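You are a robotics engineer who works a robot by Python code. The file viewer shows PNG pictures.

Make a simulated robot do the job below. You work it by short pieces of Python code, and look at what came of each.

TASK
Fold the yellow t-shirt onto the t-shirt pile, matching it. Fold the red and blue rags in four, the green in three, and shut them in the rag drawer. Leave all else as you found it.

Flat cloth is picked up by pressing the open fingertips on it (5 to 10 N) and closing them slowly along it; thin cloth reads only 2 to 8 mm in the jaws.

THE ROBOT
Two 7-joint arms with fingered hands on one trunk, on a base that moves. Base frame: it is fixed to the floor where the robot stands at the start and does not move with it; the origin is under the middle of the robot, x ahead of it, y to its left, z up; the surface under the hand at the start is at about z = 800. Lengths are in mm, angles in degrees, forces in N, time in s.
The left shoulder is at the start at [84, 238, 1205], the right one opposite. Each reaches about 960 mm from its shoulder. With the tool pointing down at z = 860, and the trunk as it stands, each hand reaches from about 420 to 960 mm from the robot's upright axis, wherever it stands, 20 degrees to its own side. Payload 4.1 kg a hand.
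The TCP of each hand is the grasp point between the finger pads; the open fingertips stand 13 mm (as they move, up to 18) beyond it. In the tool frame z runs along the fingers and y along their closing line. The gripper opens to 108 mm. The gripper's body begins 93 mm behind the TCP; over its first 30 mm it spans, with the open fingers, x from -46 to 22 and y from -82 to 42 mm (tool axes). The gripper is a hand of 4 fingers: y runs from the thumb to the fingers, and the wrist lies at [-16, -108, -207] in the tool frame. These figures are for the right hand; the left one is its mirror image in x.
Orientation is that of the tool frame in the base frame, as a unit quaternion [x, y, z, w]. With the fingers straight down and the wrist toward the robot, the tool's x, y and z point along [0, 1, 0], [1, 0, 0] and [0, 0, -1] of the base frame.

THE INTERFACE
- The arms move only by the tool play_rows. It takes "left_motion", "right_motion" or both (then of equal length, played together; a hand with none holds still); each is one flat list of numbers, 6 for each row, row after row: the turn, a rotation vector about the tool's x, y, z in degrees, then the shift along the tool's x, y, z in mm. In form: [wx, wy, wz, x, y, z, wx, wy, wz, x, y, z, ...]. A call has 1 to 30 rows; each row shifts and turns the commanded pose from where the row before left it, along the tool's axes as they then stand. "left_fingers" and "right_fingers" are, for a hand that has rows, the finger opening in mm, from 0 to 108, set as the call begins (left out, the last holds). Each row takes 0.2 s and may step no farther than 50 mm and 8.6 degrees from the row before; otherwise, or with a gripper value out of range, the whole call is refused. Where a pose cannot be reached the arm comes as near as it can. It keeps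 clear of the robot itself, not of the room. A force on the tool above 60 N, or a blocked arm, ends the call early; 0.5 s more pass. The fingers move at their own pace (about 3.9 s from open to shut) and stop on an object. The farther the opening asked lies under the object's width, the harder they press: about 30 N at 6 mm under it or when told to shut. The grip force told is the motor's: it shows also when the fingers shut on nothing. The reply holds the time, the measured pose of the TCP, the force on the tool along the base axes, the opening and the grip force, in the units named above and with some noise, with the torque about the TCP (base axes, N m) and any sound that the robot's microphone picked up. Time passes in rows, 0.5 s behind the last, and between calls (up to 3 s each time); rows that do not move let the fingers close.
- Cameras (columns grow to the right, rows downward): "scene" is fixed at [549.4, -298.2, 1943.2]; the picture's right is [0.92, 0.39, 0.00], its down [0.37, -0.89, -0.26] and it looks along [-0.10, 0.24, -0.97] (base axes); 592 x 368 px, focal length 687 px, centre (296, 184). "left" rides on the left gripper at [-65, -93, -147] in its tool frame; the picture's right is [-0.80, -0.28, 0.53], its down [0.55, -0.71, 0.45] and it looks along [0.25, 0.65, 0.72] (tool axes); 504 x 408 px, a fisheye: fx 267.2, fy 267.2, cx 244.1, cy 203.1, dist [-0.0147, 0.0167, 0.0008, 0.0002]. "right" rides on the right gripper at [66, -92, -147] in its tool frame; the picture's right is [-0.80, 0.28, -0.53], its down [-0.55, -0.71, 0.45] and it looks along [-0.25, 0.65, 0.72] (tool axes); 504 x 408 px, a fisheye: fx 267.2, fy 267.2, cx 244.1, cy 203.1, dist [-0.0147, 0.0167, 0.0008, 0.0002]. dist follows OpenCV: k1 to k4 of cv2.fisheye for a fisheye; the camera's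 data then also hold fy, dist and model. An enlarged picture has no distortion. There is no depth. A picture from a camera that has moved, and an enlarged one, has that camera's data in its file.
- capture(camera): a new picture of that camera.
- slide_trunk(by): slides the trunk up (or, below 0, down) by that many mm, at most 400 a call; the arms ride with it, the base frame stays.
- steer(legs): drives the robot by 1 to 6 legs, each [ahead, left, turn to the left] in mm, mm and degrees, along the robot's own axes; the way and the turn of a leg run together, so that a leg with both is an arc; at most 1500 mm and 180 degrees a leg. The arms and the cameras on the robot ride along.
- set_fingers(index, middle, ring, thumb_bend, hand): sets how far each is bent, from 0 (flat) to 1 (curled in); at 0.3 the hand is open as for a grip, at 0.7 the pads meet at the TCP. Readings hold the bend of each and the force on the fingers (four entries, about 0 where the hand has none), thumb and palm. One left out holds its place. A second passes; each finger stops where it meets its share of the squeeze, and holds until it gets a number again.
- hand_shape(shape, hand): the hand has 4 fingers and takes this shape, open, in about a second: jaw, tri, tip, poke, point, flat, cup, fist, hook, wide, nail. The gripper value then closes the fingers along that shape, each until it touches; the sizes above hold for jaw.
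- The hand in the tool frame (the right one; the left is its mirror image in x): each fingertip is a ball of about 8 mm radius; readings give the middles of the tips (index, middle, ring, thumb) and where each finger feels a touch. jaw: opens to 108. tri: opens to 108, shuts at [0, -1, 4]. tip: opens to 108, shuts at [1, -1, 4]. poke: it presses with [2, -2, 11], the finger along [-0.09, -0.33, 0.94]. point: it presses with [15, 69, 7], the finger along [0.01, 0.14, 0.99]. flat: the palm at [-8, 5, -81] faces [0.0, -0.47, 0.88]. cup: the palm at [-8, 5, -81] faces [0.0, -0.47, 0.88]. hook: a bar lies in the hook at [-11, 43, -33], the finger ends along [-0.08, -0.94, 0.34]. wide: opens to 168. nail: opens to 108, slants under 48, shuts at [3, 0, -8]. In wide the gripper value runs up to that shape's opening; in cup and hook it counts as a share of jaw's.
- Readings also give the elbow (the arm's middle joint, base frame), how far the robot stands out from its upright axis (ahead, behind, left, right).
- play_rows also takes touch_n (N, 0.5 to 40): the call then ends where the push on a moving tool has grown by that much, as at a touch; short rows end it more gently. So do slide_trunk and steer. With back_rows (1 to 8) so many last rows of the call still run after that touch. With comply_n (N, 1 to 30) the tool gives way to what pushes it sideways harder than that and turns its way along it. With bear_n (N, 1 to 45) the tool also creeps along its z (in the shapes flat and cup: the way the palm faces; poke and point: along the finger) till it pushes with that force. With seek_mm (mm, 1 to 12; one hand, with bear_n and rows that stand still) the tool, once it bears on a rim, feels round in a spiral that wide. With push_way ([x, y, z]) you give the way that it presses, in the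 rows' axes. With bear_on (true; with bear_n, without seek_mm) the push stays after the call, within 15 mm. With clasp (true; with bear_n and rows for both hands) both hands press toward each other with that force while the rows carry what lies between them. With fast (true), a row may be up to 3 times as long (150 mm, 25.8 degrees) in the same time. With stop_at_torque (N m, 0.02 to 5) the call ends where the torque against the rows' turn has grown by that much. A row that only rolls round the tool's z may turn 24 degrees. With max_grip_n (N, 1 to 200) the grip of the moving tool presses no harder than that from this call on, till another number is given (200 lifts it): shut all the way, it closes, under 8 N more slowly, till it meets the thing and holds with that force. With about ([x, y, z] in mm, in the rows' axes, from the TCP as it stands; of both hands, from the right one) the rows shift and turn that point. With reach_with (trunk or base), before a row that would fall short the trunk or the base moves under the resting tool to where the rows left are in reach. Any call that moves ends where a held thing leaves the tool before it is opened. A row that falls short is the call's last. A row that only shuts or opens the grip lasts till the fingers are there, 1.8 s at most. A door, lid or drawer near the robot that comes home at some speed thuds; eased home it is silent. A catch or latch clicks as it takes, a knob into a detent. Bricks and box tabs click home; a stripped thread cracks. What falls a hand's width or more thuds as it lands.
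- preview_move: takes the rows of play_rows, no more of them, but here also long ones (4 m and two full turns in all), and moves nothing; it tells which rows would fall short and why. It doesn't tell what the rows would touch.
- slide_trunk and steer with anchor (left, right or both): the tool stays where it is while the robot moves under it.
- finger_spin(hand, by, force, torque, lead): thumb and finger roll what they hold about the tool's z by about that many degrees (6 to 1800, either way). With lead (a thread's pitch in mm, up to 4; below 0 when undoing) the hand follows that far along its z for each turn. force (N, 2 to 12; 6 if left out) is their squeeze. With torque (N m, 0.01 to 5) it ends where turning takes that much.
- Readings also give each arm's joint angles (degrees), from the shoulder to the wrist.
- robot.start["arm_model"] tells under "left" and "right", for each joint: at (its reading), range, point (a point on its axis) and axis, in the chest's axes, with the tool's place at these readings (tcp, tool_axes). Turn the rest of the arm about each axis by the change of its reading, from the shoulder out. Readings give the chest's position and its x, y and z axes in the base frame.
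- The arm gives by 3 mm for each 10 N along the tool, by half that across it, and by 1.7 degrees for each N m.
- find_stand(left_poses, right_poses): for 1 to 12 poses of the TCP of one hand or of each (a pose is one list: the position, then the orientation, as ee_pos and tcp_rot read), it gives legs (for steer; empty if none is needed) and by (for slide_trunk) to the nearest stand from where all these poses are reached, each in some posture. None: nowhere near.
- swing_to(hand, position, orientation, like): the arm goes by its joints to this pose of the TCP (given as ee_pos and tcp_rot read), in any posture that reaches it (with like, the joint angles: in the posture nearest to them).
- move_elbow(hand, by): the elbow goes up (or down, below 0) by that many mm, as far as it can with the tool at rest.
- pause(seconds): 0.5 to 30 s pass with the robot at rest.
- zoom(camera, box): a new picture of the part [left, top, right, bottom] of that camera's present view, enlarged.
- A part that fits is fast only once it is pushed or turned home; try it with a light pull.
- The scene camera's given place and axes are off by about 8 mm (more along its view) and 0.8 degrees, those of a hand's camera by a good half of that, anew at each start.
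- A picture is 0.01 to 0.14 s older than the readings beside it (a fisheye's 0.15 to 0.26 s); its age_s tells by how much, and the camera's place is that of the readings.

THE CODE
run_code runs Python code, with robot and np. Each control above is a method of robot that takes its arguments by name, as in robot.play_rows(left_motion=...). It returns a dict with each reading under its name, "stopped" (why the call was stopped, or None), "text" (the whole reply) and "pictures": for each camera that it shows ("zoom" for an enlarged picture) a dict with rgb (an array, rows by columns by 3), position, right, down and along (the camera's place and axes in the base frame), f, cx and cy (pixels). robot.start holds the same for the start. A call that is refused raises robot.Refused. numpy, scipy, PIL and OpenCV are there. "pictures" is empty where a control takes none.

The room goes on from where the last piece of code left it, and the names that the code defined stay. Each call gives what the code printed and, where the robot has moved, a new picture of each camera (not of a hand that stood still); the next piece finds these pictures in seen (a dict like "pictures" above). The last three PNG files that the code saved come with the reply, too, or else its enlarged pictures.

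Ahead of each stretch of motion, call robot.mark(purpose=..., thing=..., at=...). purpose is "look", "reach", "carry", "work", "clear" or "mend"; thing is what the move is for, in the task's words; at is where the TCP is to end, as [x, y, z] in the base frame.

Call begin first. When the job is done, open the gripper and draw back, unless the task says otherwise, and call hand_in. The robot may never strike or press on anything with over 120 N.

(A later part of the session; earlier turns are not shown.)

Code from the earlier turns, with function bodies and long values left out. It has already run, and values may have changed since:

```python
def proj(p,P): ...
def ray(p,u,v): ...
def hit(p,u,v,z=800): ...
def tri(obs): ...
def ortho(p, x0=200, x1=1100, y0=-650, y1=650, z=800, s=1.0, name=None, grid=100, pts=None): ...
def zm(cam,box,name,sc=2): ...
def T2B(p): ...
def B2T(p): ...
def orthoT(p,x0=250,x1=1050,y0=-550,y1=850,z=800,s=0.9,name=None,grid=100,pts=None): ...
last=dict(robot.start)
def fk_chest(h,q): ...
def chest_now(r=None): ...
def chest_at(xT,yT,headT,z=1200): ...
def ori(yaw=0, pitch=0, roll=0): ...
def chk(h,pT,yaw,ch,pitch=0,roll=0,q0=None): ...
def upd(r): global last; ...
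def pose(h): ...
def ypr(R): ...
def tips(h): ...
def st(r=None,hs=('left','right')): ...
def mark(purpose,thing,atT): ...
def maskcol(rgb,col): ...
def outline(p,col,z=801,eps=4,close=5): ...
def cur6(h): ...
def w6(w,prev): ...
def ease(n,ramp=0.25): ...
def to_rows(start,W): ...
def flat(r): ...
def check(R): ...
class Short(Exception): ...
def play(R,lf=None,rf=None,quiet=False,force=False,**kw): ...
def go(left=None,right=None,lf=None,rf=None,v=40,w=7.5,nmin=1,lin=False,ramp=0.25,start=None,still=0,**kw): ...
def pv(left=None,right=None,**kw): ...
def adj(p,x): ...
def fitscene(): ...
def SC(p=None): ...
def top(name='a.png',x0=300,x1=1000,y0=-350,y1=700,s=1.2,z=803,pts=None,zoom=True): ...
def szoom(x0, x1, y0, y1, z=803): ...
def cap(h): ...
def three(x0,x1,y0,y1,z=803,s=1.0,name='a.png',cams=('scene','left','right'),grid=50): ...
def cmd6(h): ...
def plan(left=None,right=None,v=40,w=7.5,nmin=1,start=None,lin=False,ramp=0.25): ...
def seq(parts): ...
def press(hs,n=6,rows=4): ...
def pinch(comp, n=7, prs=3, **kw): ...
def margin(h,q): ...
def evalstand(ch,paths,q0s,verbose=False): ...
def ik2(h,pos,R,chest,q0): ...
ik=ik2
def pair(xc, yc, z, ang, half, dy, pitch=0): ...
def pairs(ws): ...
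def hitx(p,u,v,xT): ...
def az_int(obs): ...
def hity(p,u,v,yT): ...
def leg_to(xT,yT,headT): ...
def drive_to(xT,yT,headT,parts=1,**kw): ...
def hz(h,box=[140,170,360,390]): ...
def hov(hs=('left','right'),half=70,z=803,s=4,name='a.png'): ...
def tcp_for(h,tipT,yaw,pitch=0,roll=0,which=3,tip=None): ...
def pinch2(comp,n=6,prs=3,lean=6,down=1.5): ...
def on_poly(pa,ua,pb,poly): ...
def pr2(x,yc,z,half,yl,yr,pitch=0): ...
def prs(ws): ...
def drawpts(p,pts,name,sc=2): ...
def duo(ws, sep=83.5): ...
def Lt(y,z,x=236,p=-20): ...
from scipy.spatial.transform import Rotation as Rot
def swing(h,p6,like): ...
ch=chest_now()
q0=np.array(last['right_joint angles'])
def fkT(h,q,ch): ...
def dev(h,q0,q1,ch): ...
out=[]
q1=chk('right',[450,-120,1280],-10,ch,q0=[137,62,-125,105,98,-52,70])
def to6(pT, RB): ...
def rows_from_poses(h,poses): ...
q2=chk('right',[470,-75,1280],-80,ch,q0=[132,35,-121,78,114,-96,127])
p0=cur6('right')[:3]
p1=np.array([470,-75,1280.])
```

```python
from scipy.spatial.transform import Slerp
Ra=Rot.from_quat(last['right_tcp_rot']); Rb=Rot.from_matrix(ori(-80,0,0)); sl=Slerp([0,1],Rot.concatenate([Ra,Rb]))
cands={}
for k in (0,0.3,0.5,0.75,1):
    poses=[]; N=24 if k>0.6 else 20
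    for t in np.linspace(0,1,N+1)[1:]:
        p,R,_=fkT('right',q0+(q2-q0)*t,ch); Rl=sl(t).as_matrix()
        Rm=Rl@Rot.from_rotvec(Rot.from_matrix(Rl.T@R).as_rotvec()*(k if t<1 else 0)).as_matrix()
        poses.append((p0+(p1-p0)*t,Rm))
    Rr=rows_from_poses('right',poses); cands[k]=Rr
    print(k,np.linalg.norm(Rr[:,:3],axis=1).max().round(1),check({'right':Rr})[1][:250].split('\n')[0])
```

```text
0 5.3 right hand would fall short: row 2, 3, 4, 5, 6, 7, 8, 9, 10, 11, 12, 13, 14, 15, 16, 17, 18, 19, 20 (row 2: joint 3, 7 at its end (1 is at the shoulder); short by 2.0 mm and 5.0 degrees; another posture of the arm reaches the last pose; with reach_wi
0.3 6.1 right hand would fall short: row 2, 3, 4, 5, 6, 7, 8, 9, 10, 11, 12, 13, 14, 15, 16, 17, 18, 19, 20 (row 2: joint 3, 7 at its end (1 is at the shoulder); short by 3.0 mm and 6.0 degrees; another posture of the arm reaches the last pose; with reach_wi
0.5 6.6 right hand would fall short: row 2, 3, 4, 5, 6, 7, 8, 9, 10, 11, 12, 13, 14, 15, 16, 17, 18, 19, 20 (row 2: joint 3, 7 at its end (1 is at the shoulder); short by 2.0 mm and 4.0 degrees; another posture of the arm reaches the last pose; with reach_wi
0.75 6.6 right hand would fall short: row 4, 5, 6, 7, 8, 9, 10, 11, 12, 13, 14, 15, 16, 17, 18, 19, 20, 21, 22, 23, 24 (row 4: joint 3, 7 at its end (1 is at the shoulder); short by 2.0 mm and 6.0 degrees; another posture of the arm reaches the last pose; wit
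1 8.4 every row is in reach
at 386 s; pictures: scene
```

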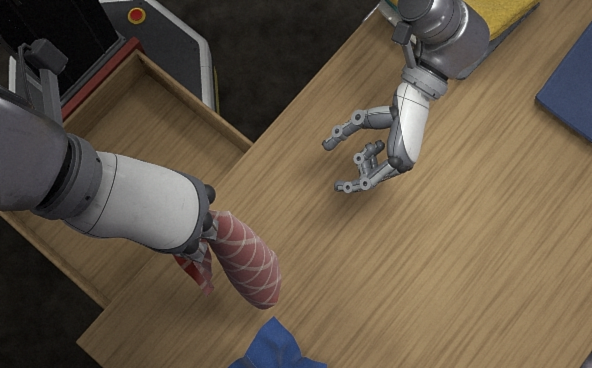

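```python
mark('mend','red rag',[470,-75,1280])
r=play({'right':np.vstack([cands[1],np.zeros((3,6))])})
print(r['stopped'])
a=zm('left',[200,100,440,340],'a.png',2)
b=zm('right',[90,190,290,390],'b.png',2)
```

```text
right T [ 470.7  -75.1 1279.9] ypr [-80.2  -0.1   0.2] F [2.  0.5 1.2] gap 0.0 grip 29.8 ff [0.0, 0.0, 0.1, 0.0, 0.0, 0.0] elb [ 156. -184. 1499.] q [ 127.   40. -110.   80.  107. -104.  131.]
t 393.0 robot T [-228.  100.] -0.2 chest z 1227.5
None
at 394 s; pictures: scene, right, a.png, b.png
```

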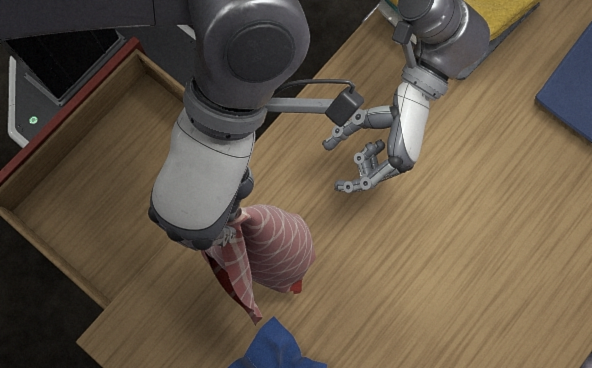

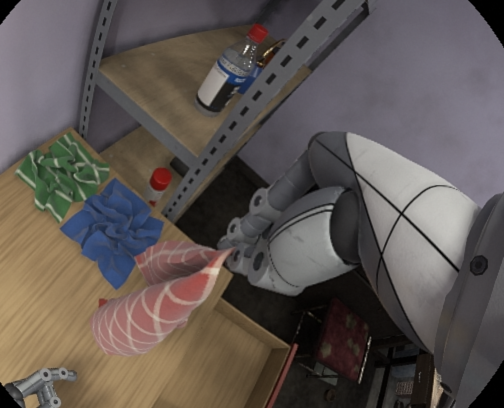

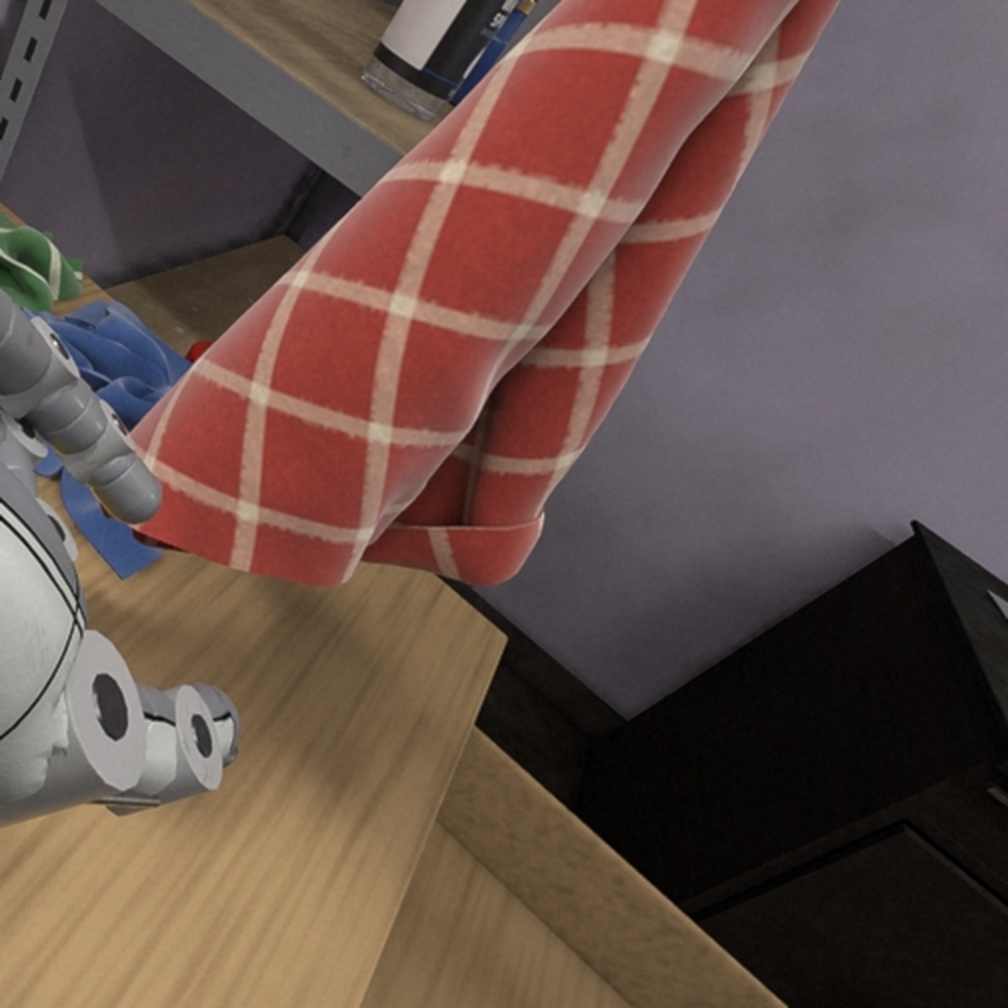

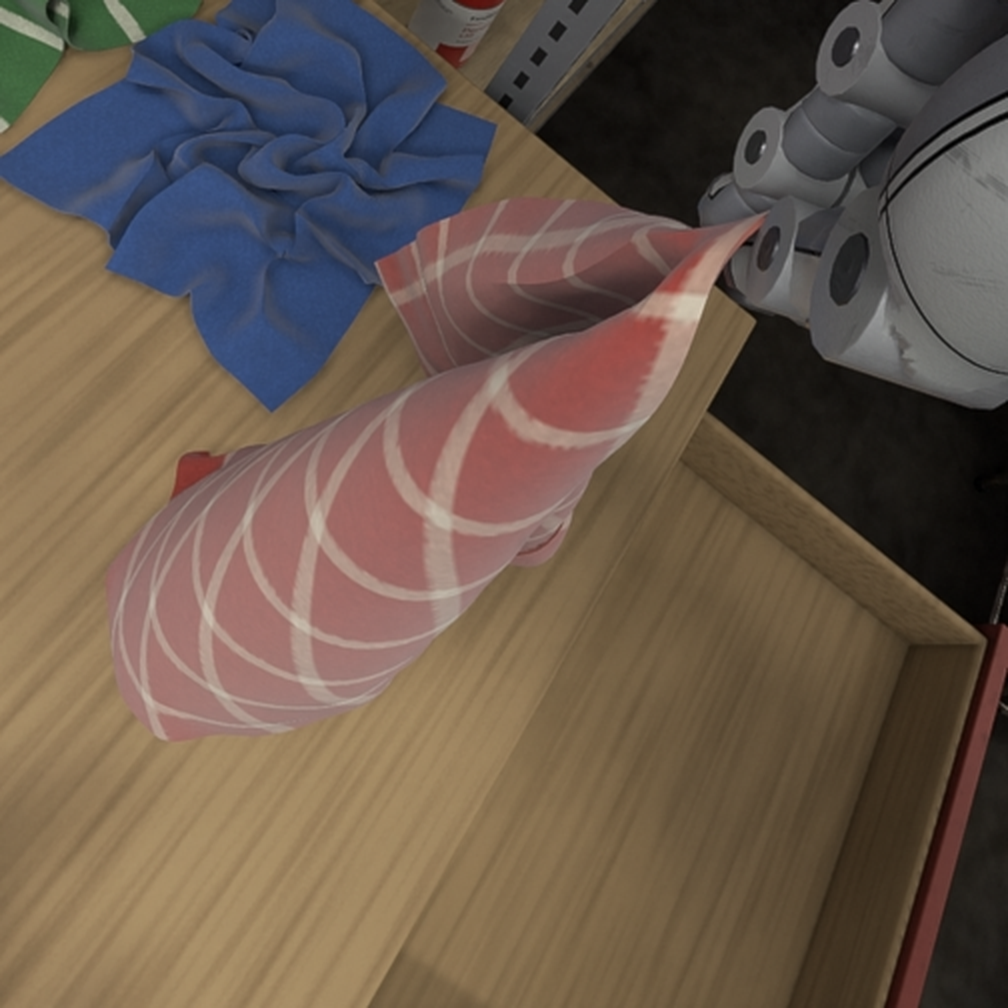

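```python
mark('mend','red rag',[460,-70,1280])
r=go(right=[[460,-70,1280,10,0,0]],w=6,still=3)
a=zm('left',[200,100,440,340],'a.png',2)
b=zm('right',[90,190,290,390],'b.png',2)
s2=SC(zm('scene',[150,150,360,330],'c.png',2))
```

```text
right T [ 460.2  -70.2 1280.8] ypr [10.  -0.1  0.1] F [ 0.9 -0.6  0.5] gap 0.0 grip 30.3 ff [0.0, 0.1, 0.1, 0.1, 0.0, 0.0] elb [ 104. -345. 1468.] q [120.  65. -97. 105.  92. -62.  57.]
t 399.5 robot T [-228.  100.] -0.2 chest z 1228.0
at 400 s; pictures: scene, right, a.png, b.png, c.png
```

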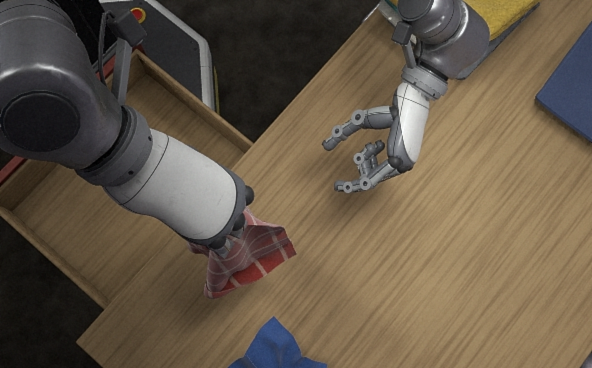

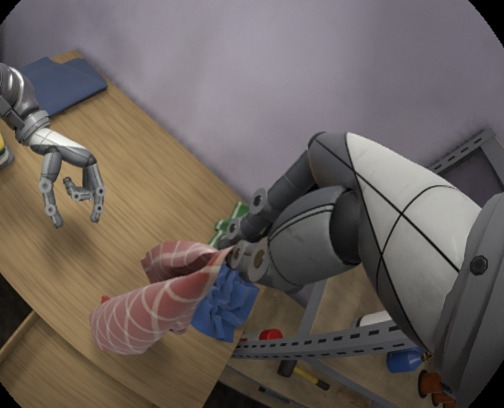

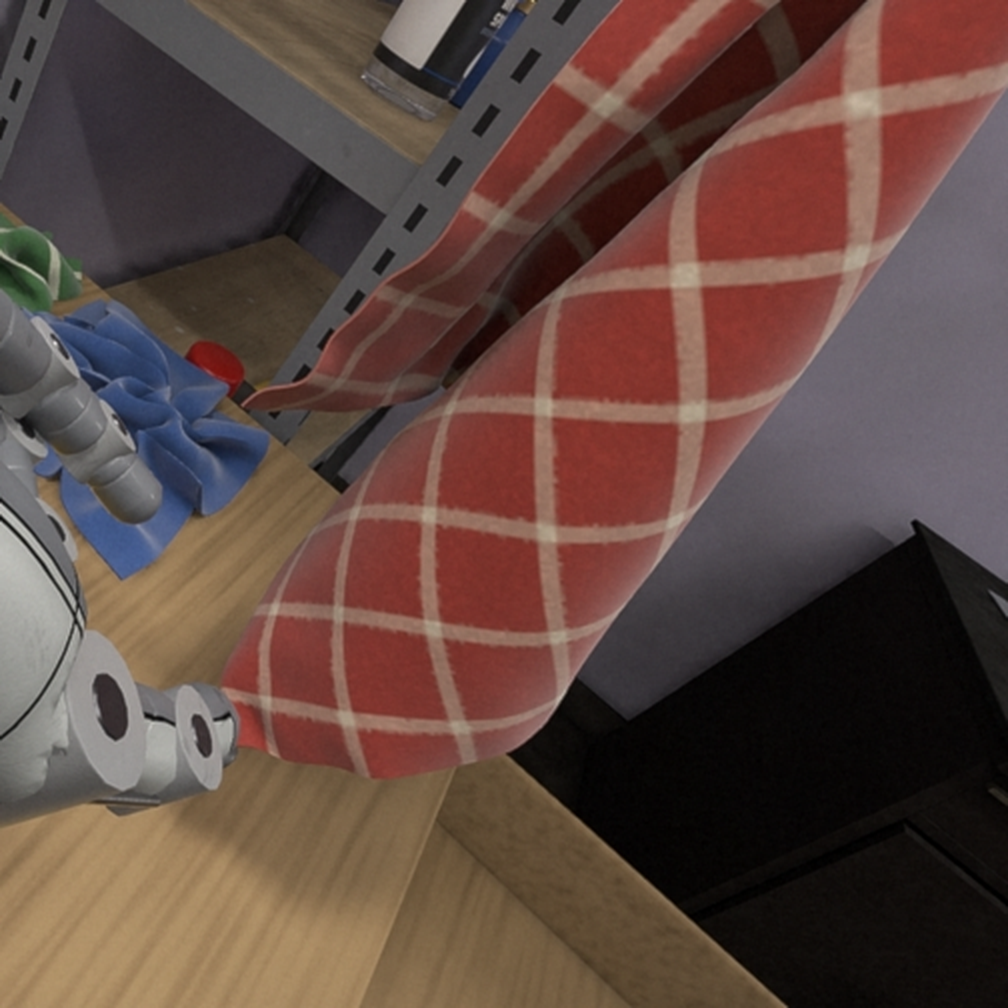

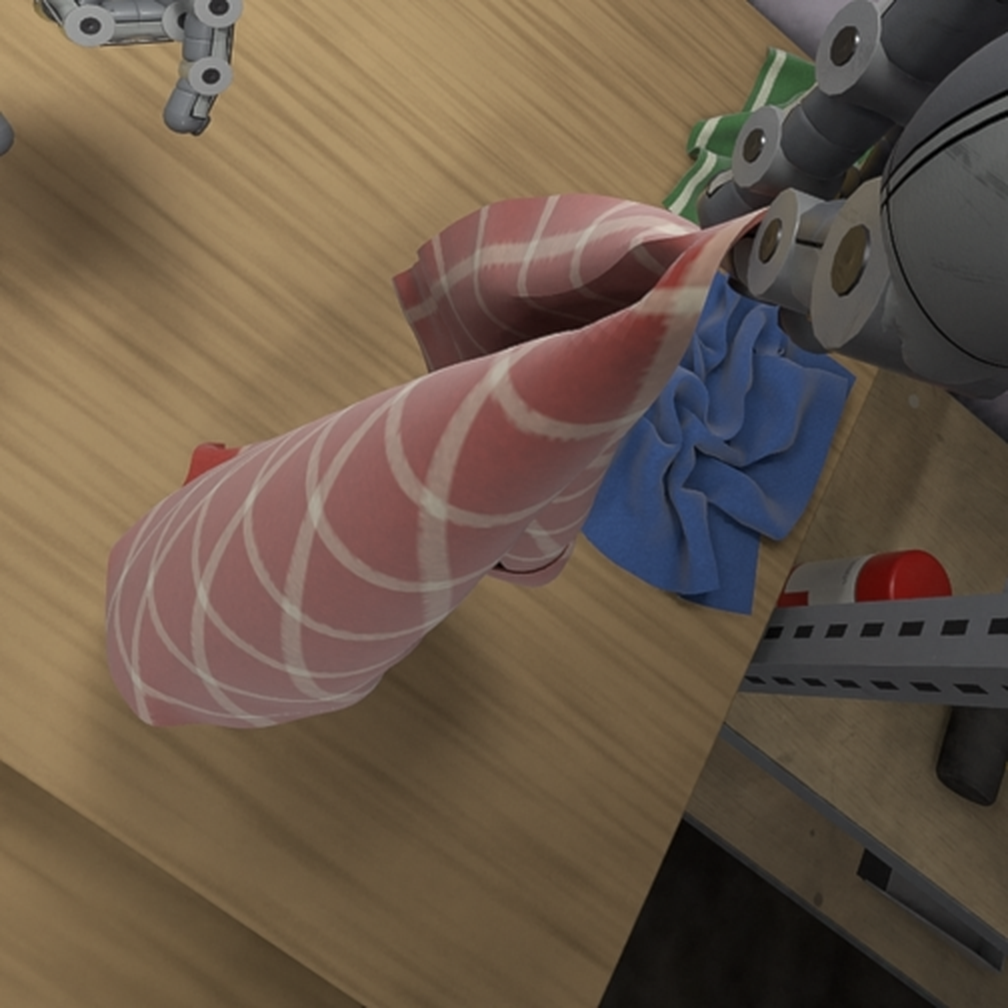

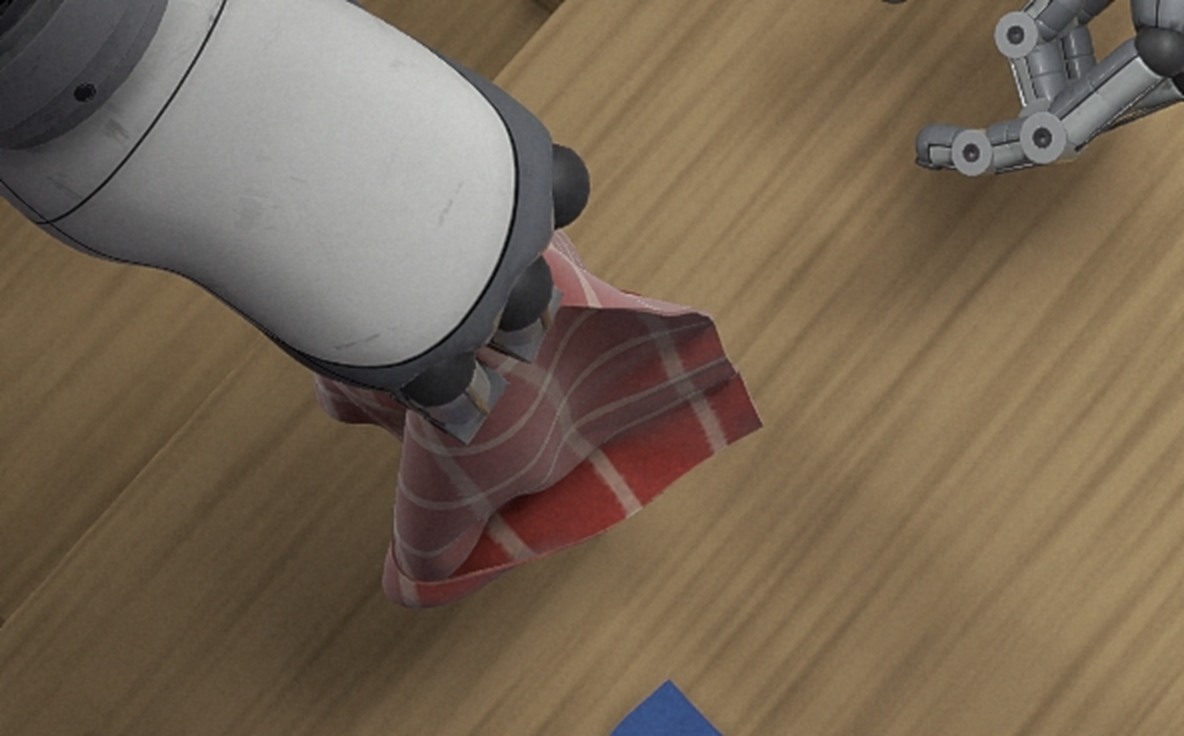

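```python
for (ua,va),(us,vs) in [((245,405),(762,427)),((310,378),(738,370)),((378,288),(710,318)),((385,405),(722,450))]:
    X,res=tri([(a,ua/2,va/2),(s2,us/2,vs/2)]); print(B2T(X).round(1),res)
X,res=tri([(a,128/2,490/2),(s2,937/2,145/2)]); print('index',B2T(X).round(1),res,tips('left')[0].round(1))
a2=zm('left',[245,150,345,230],'a.png',2)
```

```text
[514.8 -15.5 994.6] [0.8 0.8]
[ 499.8   -9.1 1023.3] [0.4 0.4]
[ 493.    -6.  1064.4] [5.4 5.4]
[ 494.2  -33.9 1018.6] [18.4 18.4]
index [ 502.9   93.3 1021.3] [0.2 0.2] [ 503.7   89.5 1018.1]
at 400 s; pictures: a.png
```

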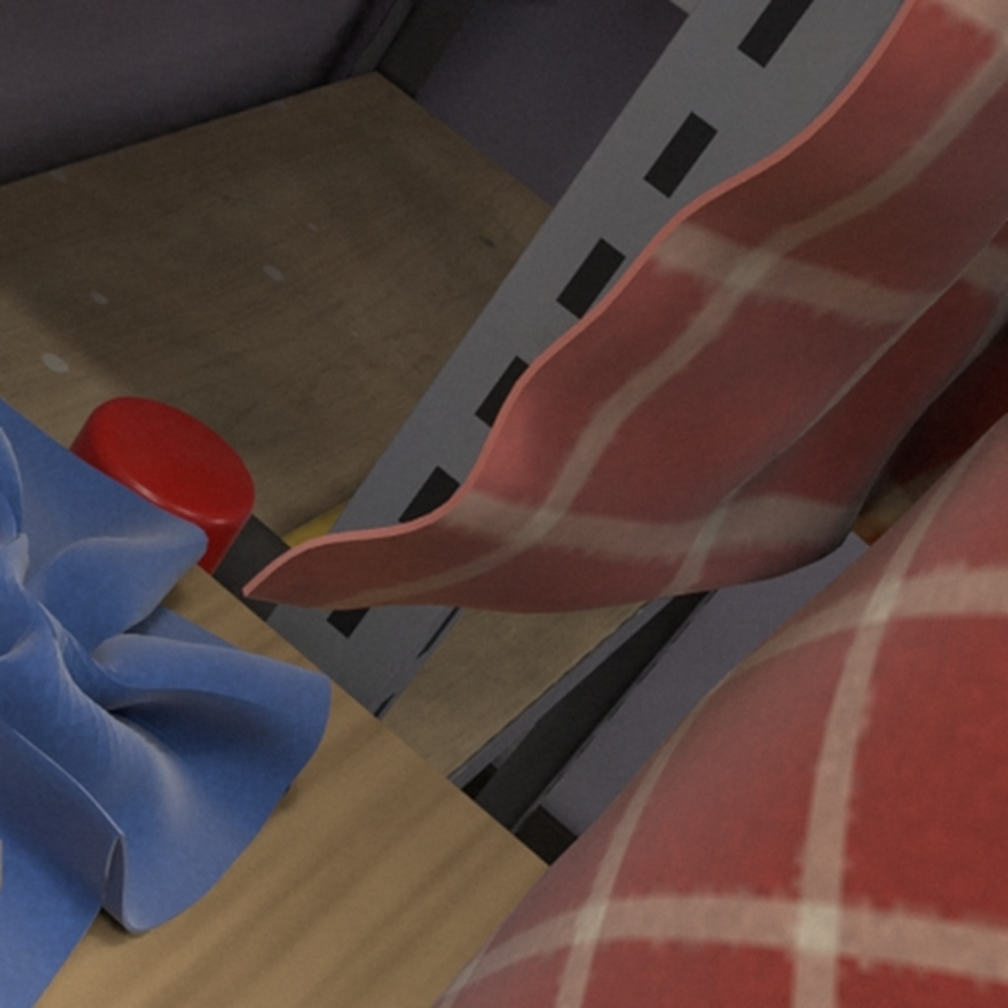

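```python
mark('mend','red rag',[505,-27,1003])
r=go(left=[[517,35,1022,-24,12,-60],[505,-27,1003,-22,15,-60]],lf=32,v=20,still=1)
a=zm('left',[170,170,350,350],'a.png',2)
s2=SC(zm('scene',[230,180,350,290],'c.png',2))
```

```text
left T [ 506.2  -26.8 1002.8] ypr [-21.8  14.9 -60.1] F [1.5 1.7 2.3] gap 30.0 grip 0.0 ff [0.0, 0.1, 0.1, 0.0, 0.1, 0.0] elb [ 208.  434. 1104.] q [ 63.  30. -61.  81.  98. -16.  28.]
t 402.3 robot T [-228.  100.] -0.2 chest z 1228.3
at 402 s; pictures: scene, left, a.png, c.png
```

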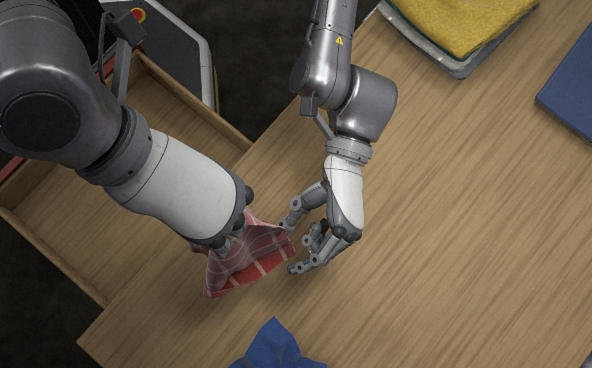

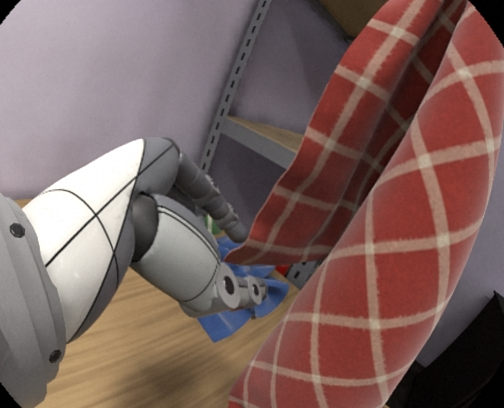

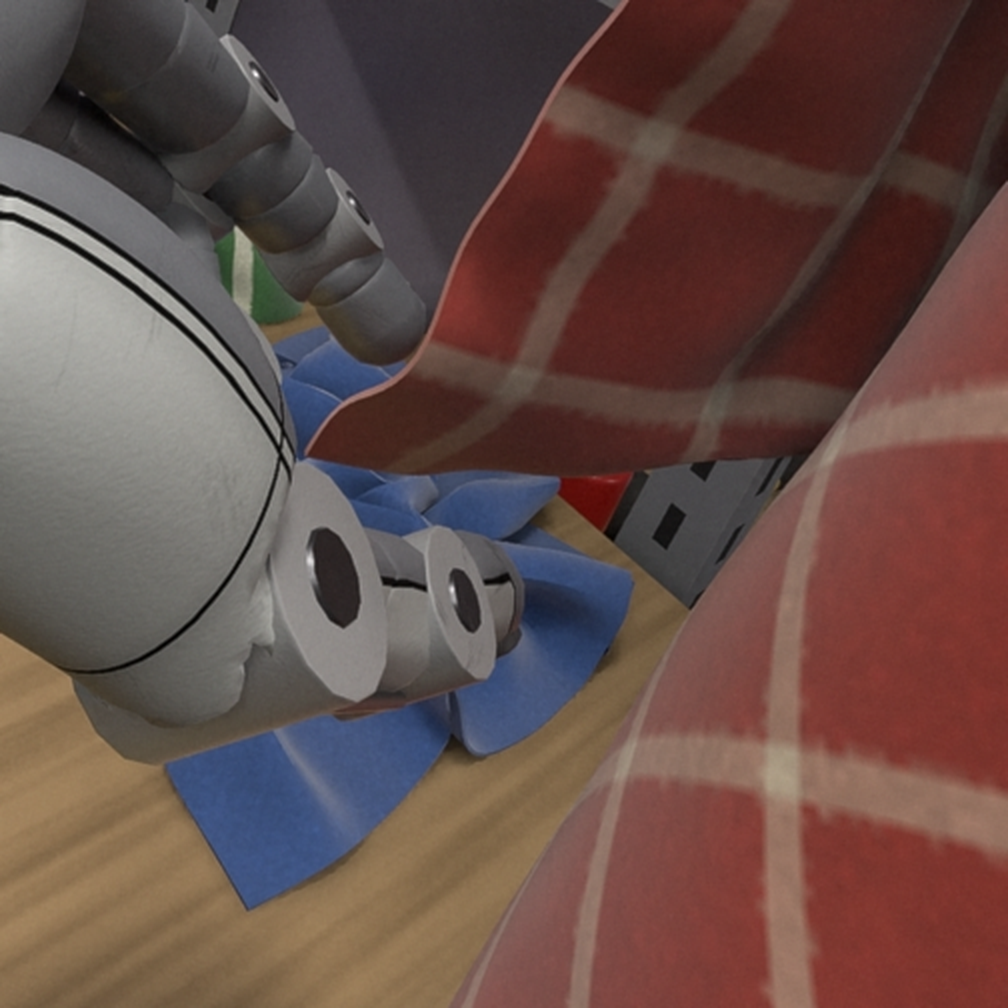

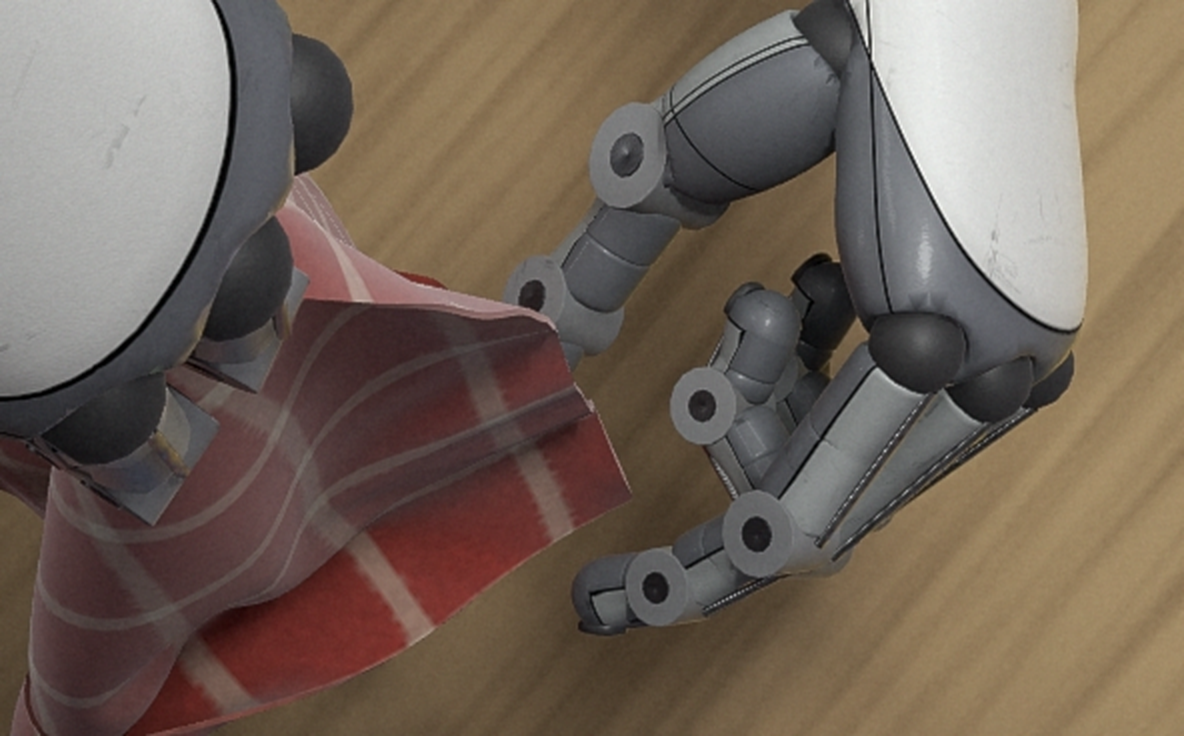

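```python
T=tips('left'); Pi=T[0]; Pt=T[3]; print(Pi.round(1),Pt.round(1))
pts={}
for n,(ua,va),(us,vs) in [('corner',(305,457),(632,495)),('line1 bottom',(410,472),(565,535)),('line2 bottom',(700,460),(422,638)),('edge at cross',(418,355),(590,405))]:
    X,res=tri([(a,ua/2,va/2),(s2,us/2,vs/2)]); pts[n]=B2T(X); print(n,B2T(X).round(1),res)
X,res=tri([(a,385/2,320/2),(s2,608/2,590/2)]); print('index',B2T(X).round(1),res)
```

```text
[ 526.4  -38.3 1006. ] [484.7 -20.  993.5]
corner [513.9 -16.  995.7] [0.8 0.8]
line1 bottom [507.3 -31.5 993.7] [1.9 1.9]
line2 bottom [ 490.8  -69.5 1002.2] [10.6 10.6]
edge at cross [ 499.2  -10.3 1025.7] [0.3 0.3]
index [ 523.6  -35.6 1009. ] [1.1 1.1]
at 402 s; pictures: none, as the robot has not moved
```

```python
mark('mend','red rag',[540,205,1200])
r=go(left=[[503.5,-28,1007.5,-22,15,-60]],lf=0,nmin=2,still=4)
if last['left_grip_force']>15:
    r=go(left=[[515,60,1050,-22,10,-45],[535,170,1140,-22,3,-15],[540,205,1200,-22,0,0]],right=[[480,-65,1265,15,0,0],[520,-62,1225,20,0,0],[540,-62,1200,22,0,0]],v=32,still=2)
a=zm('left',[200,60,504,364],'a.png',2)
b=zm('right',[0,60,304,364],'b.png',2)
s2=SC(zm('scene',[180,0,520,330],'c.png',2))
```

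```text
left T [ 503.1  -28.4 1007.6] ypr [-22.   15.1 -59.6] F [-0.1  1.5  2.4] gap 0.0 grip 30.3 ff [0.0, 0.0, 0.0, 0.0, 0.0, 0.0] elb [ 210.  437. 1111.] q [ 64.  31. -63.  83.  96. -15.  32.]
t 404.8 robot T [-228.  100.] -0.2 chest z 1228.3
left T [ 539.8  205.7 1198.8] ypr [-22.1  -0.   -0.1] F [1.8 0.3 1.1] gap 0.0 grip 30.3 ff [0.1, 0.1, 0.0, 0.0, 0.0, 0.0] elb [ 192.  498. 1366.] q [ 99.  52. -79.  91.  83. -62.  42.]
right T [ 540.   -61.6 1200.2] ypr [21.9 -0.   0. ] F [-0.6  1.3  1.5] gap 0.0 grip 29.7 ff [0.0, 0.0, 0.1, 0.0, 0.0, 0.0] elb [ 159. -317. 1418.] q [109.  57. -97.  91.  94. -51.  38.]
t 409.1 robot T [-228.  100.] -0.2 chest z 1228.3
at 410 s; pictures: scene, right, left, a.png, b.png, c.png
```

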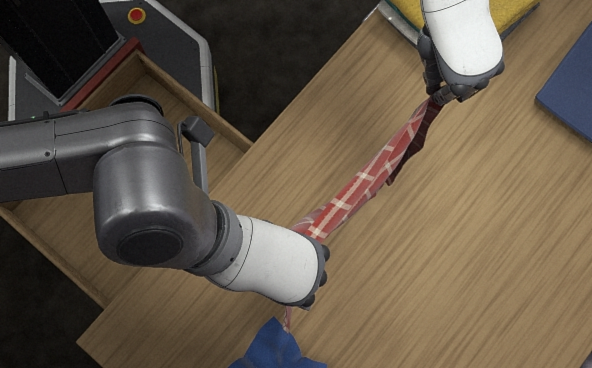

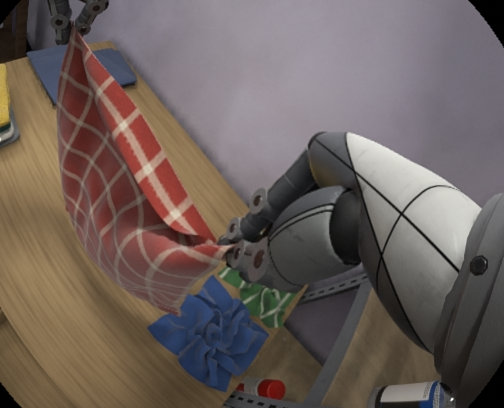

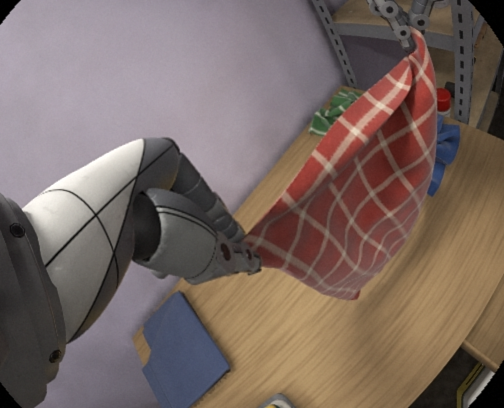

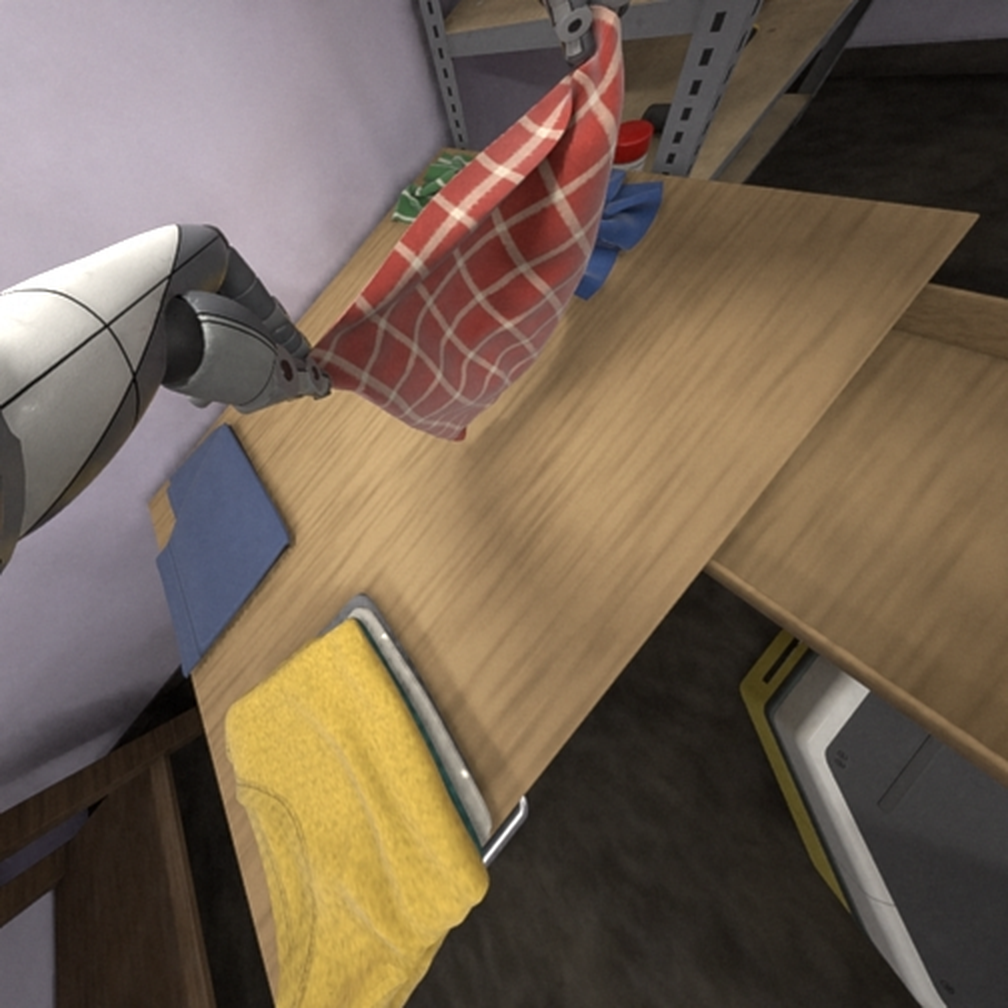

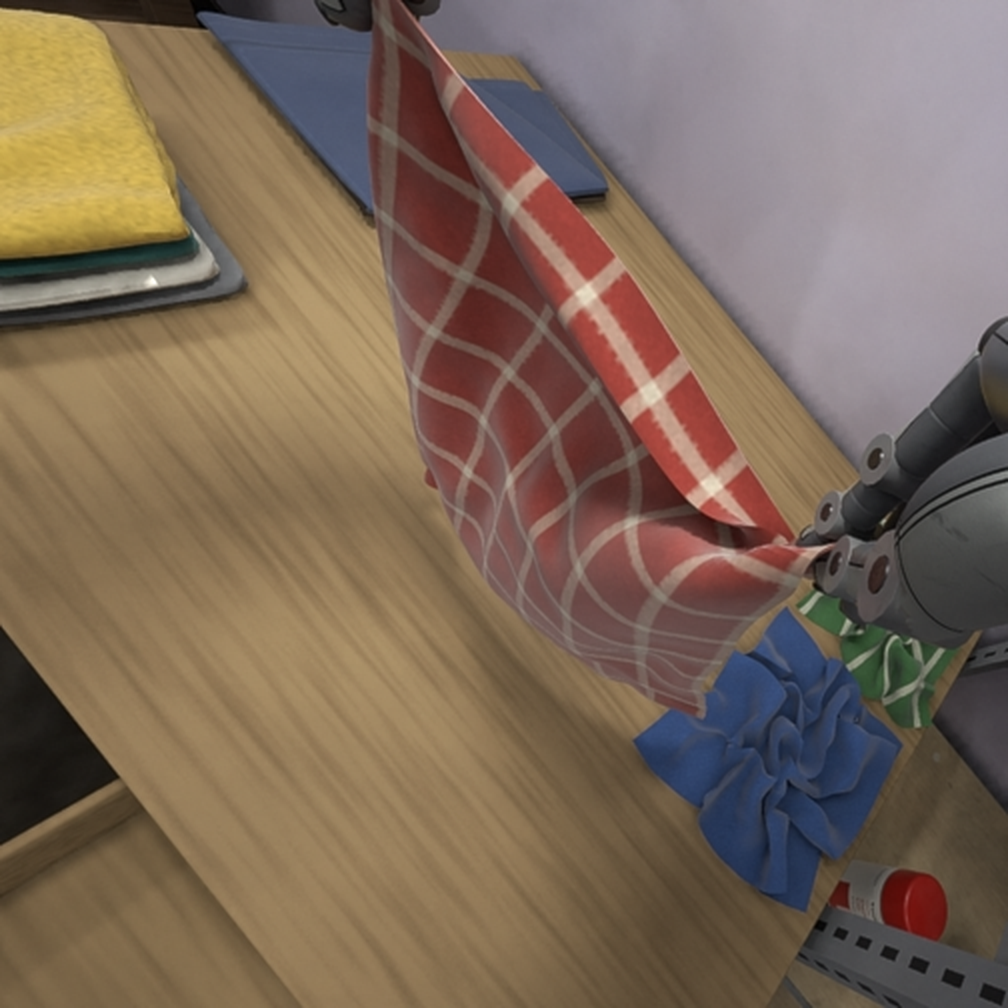

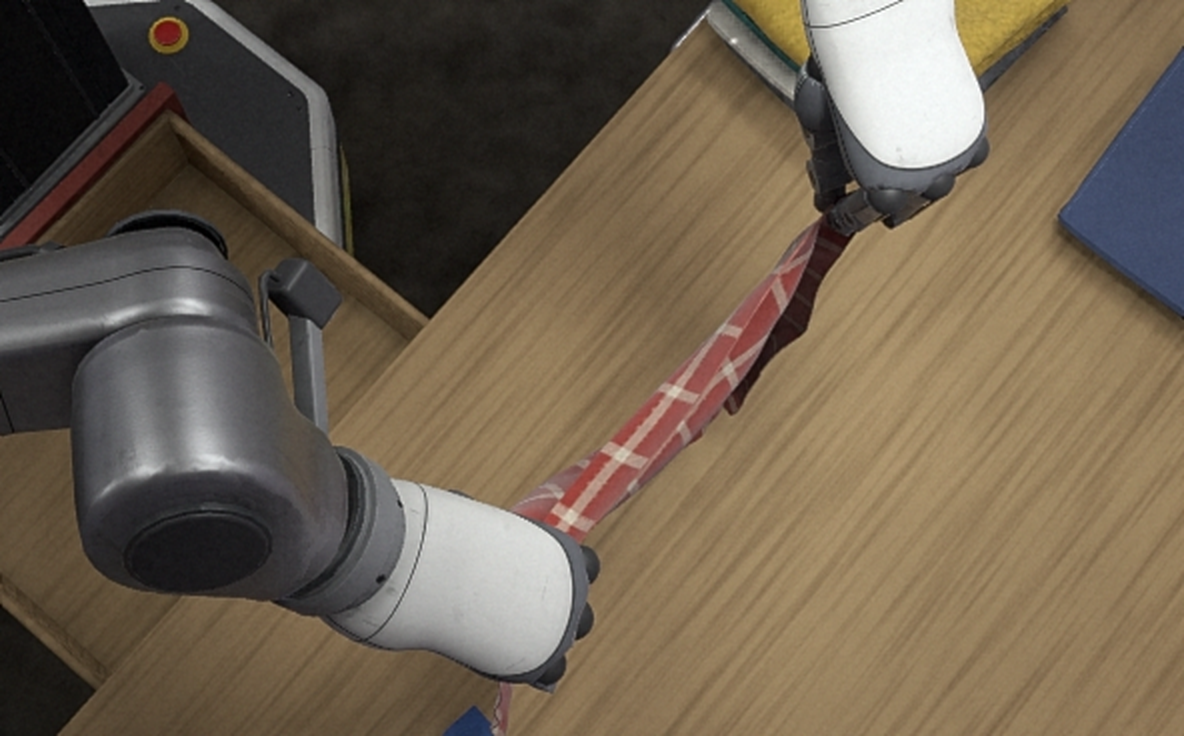

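```python
s2=SC(zm('scene',[365,85,455,200],'c.png',2))
a=zm('left',[240,220,380,320],'a.png',2)
b=zm('right',[160,190,270,300],'b.png',2)
```

```text
at 411 s; pictures: c.png, a.png, b.png
```

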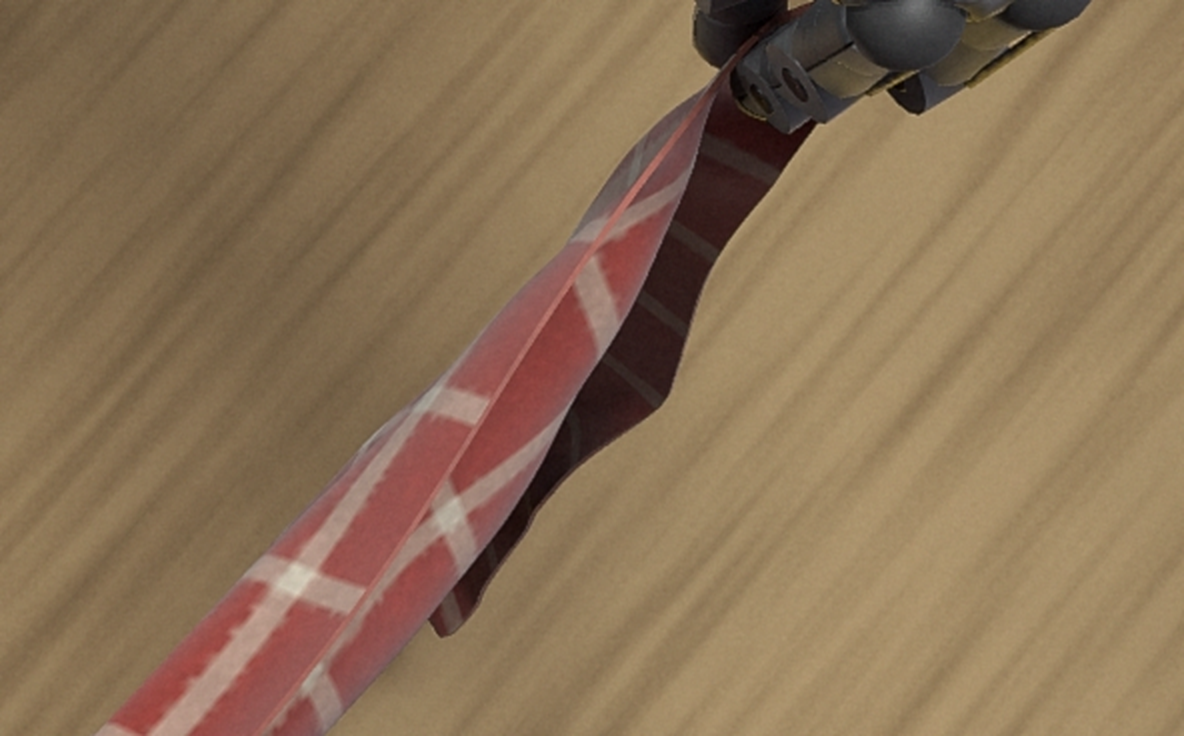

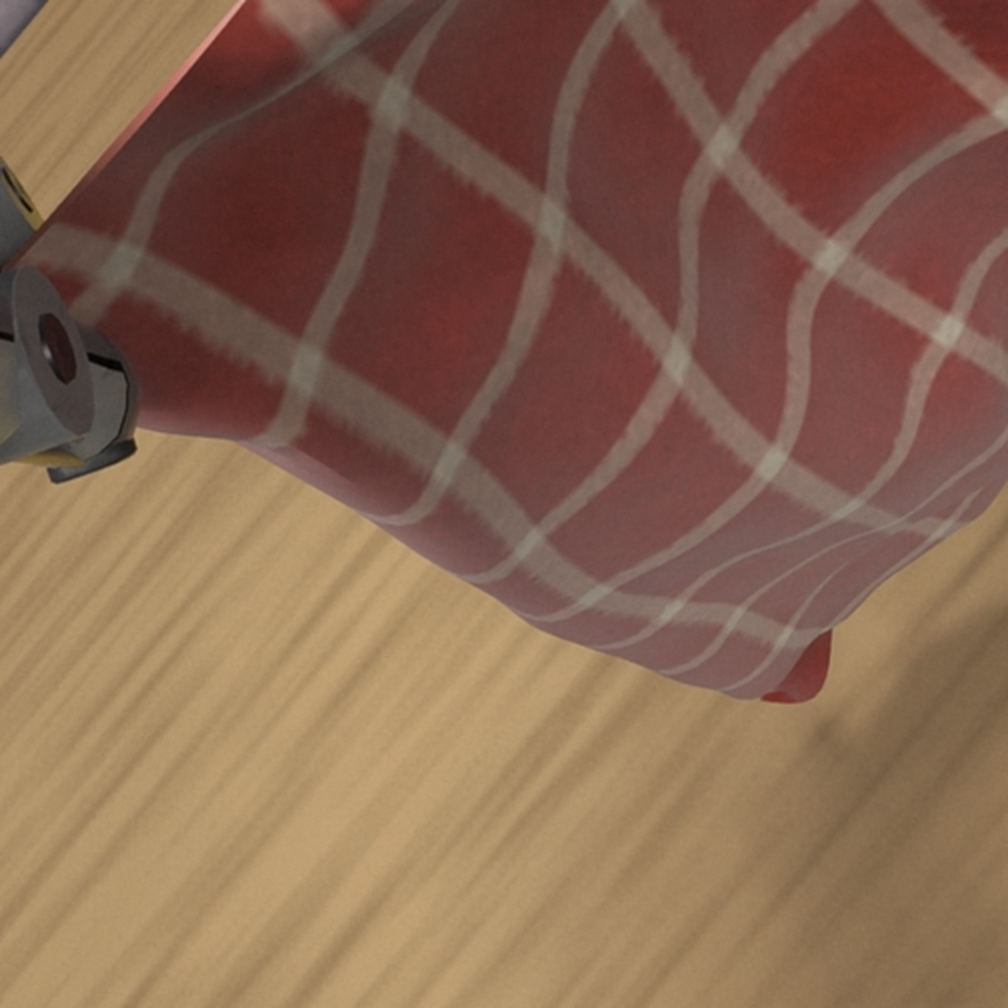

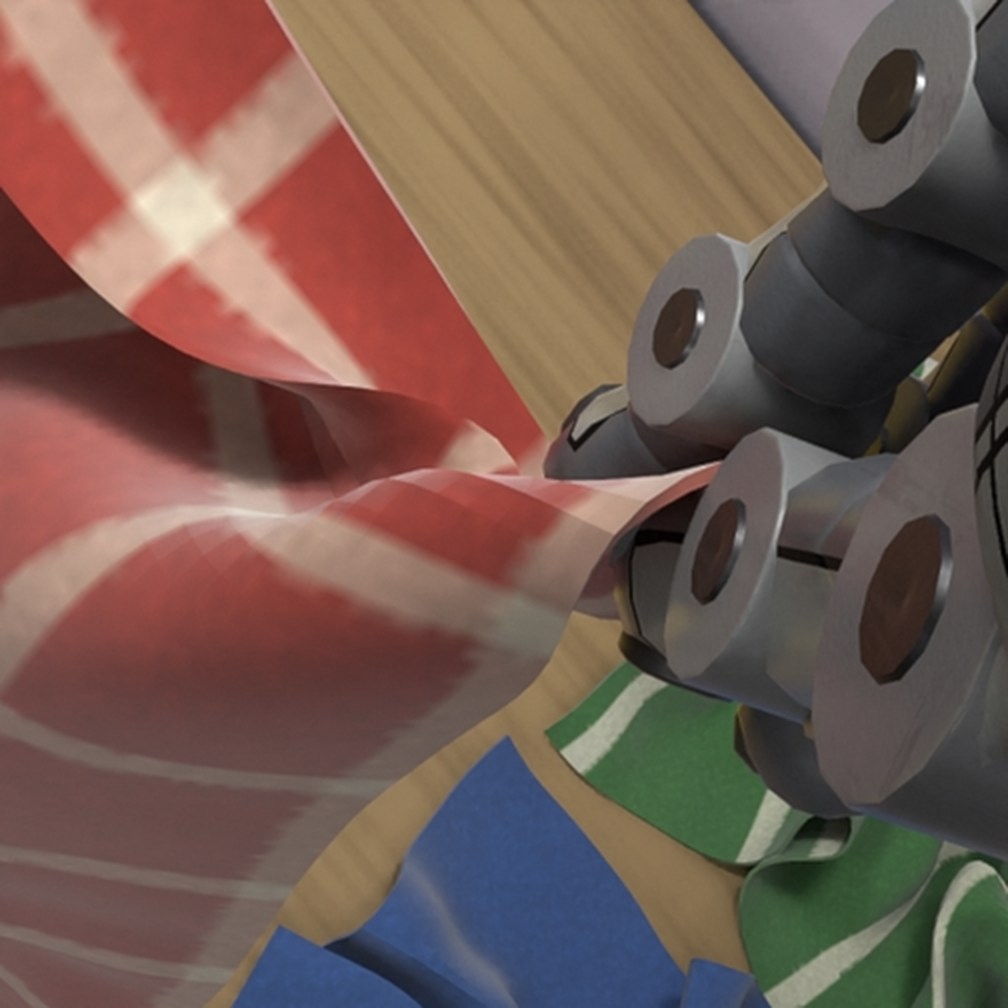

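```python
mark('mend','red rag',[365,110,826])
r=drive_to(-145,100,0); st(r)
L1,R1=prs([(715,110,1175,140,-15,15)])
L2,R2=prs([(712,110,1135,141,-15,15,0),(650,110,1070,141,-15,15,8),(500,110,925,141,-15,15,25),(415,110,850,141,-15,15,38),(368,110,828,141,-15,15,42)])
R=seq([dict(left=L1,right=R1,v=25),dict(left=L2,right=R2,v=22)])
print(len(R['left']),check(R)[0])
r=play(R)
z=szoom(300,780,-90,310); orthoT(z,300,780,-90,310,802,2.2,name='o.png',grid=50)
a=zm('left',[200,60,504,364],'a.png',2)
b=zm('right',[0,60,304,364],'b.png',2)
```

```text
leg [83.4  0.5  0.2]
left T [ 620.9  208.7 1198.9] ypr [-22.   -0.   -0.1] F [0.6 0.7 0.2] gap 0.0 grip 29.7 ff [0.1, 0.1, 0.0, 0.0, 0.0, 0.1] elb [ 272.  499. 1366.] q [ 99.  52. -79.  91.  83. -62.  43.]
right T [ 621.9  -58.5 1200.3] ypr [22.1 -0.2  0. ] F [ 0.2 -0.1 -0.2] gap 0.0 grip 30.3 ff [0.0, 0.0, 0.0, 0.1, 0.0, 0.0] elb [ 241. -315. 1418.] q [109.  57. -97.  91.  94. -51.  38.]
t 413.0 robot T [-146.  100.] 0.1 chest z 1228.3
38 []
left T [367.2 250.9 827.8] ypr [-14.9  41.7   0.1] F [ 0.9 -1.6  1.9] gap 0.0 grip 30.1 ff [0.1, 0.1, 0.0, 0.0, 0.1, 0.1] elb [  62.  625. 1011.] q [ 23.  55. -80. 115. -58. -59. 111.]
right T [368.3 -29.8 827.2] ypr [15.2 42.1  0.2] F [0.8 1.8 2.1] gap 0.0 grip 29.9 ff [0.0, 0.0, 0.0, 0.0, 0.0, 0.1] elb [ 148. -405. 1050.] q [  41.   53. -102.  115.  -54.  -73.  120.]
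t 422.0 robot T [-146.  100.] 0.1 chest z 1228.0
at 422 s; pictures: scene, right, left, o.png, a.png, b.png
```

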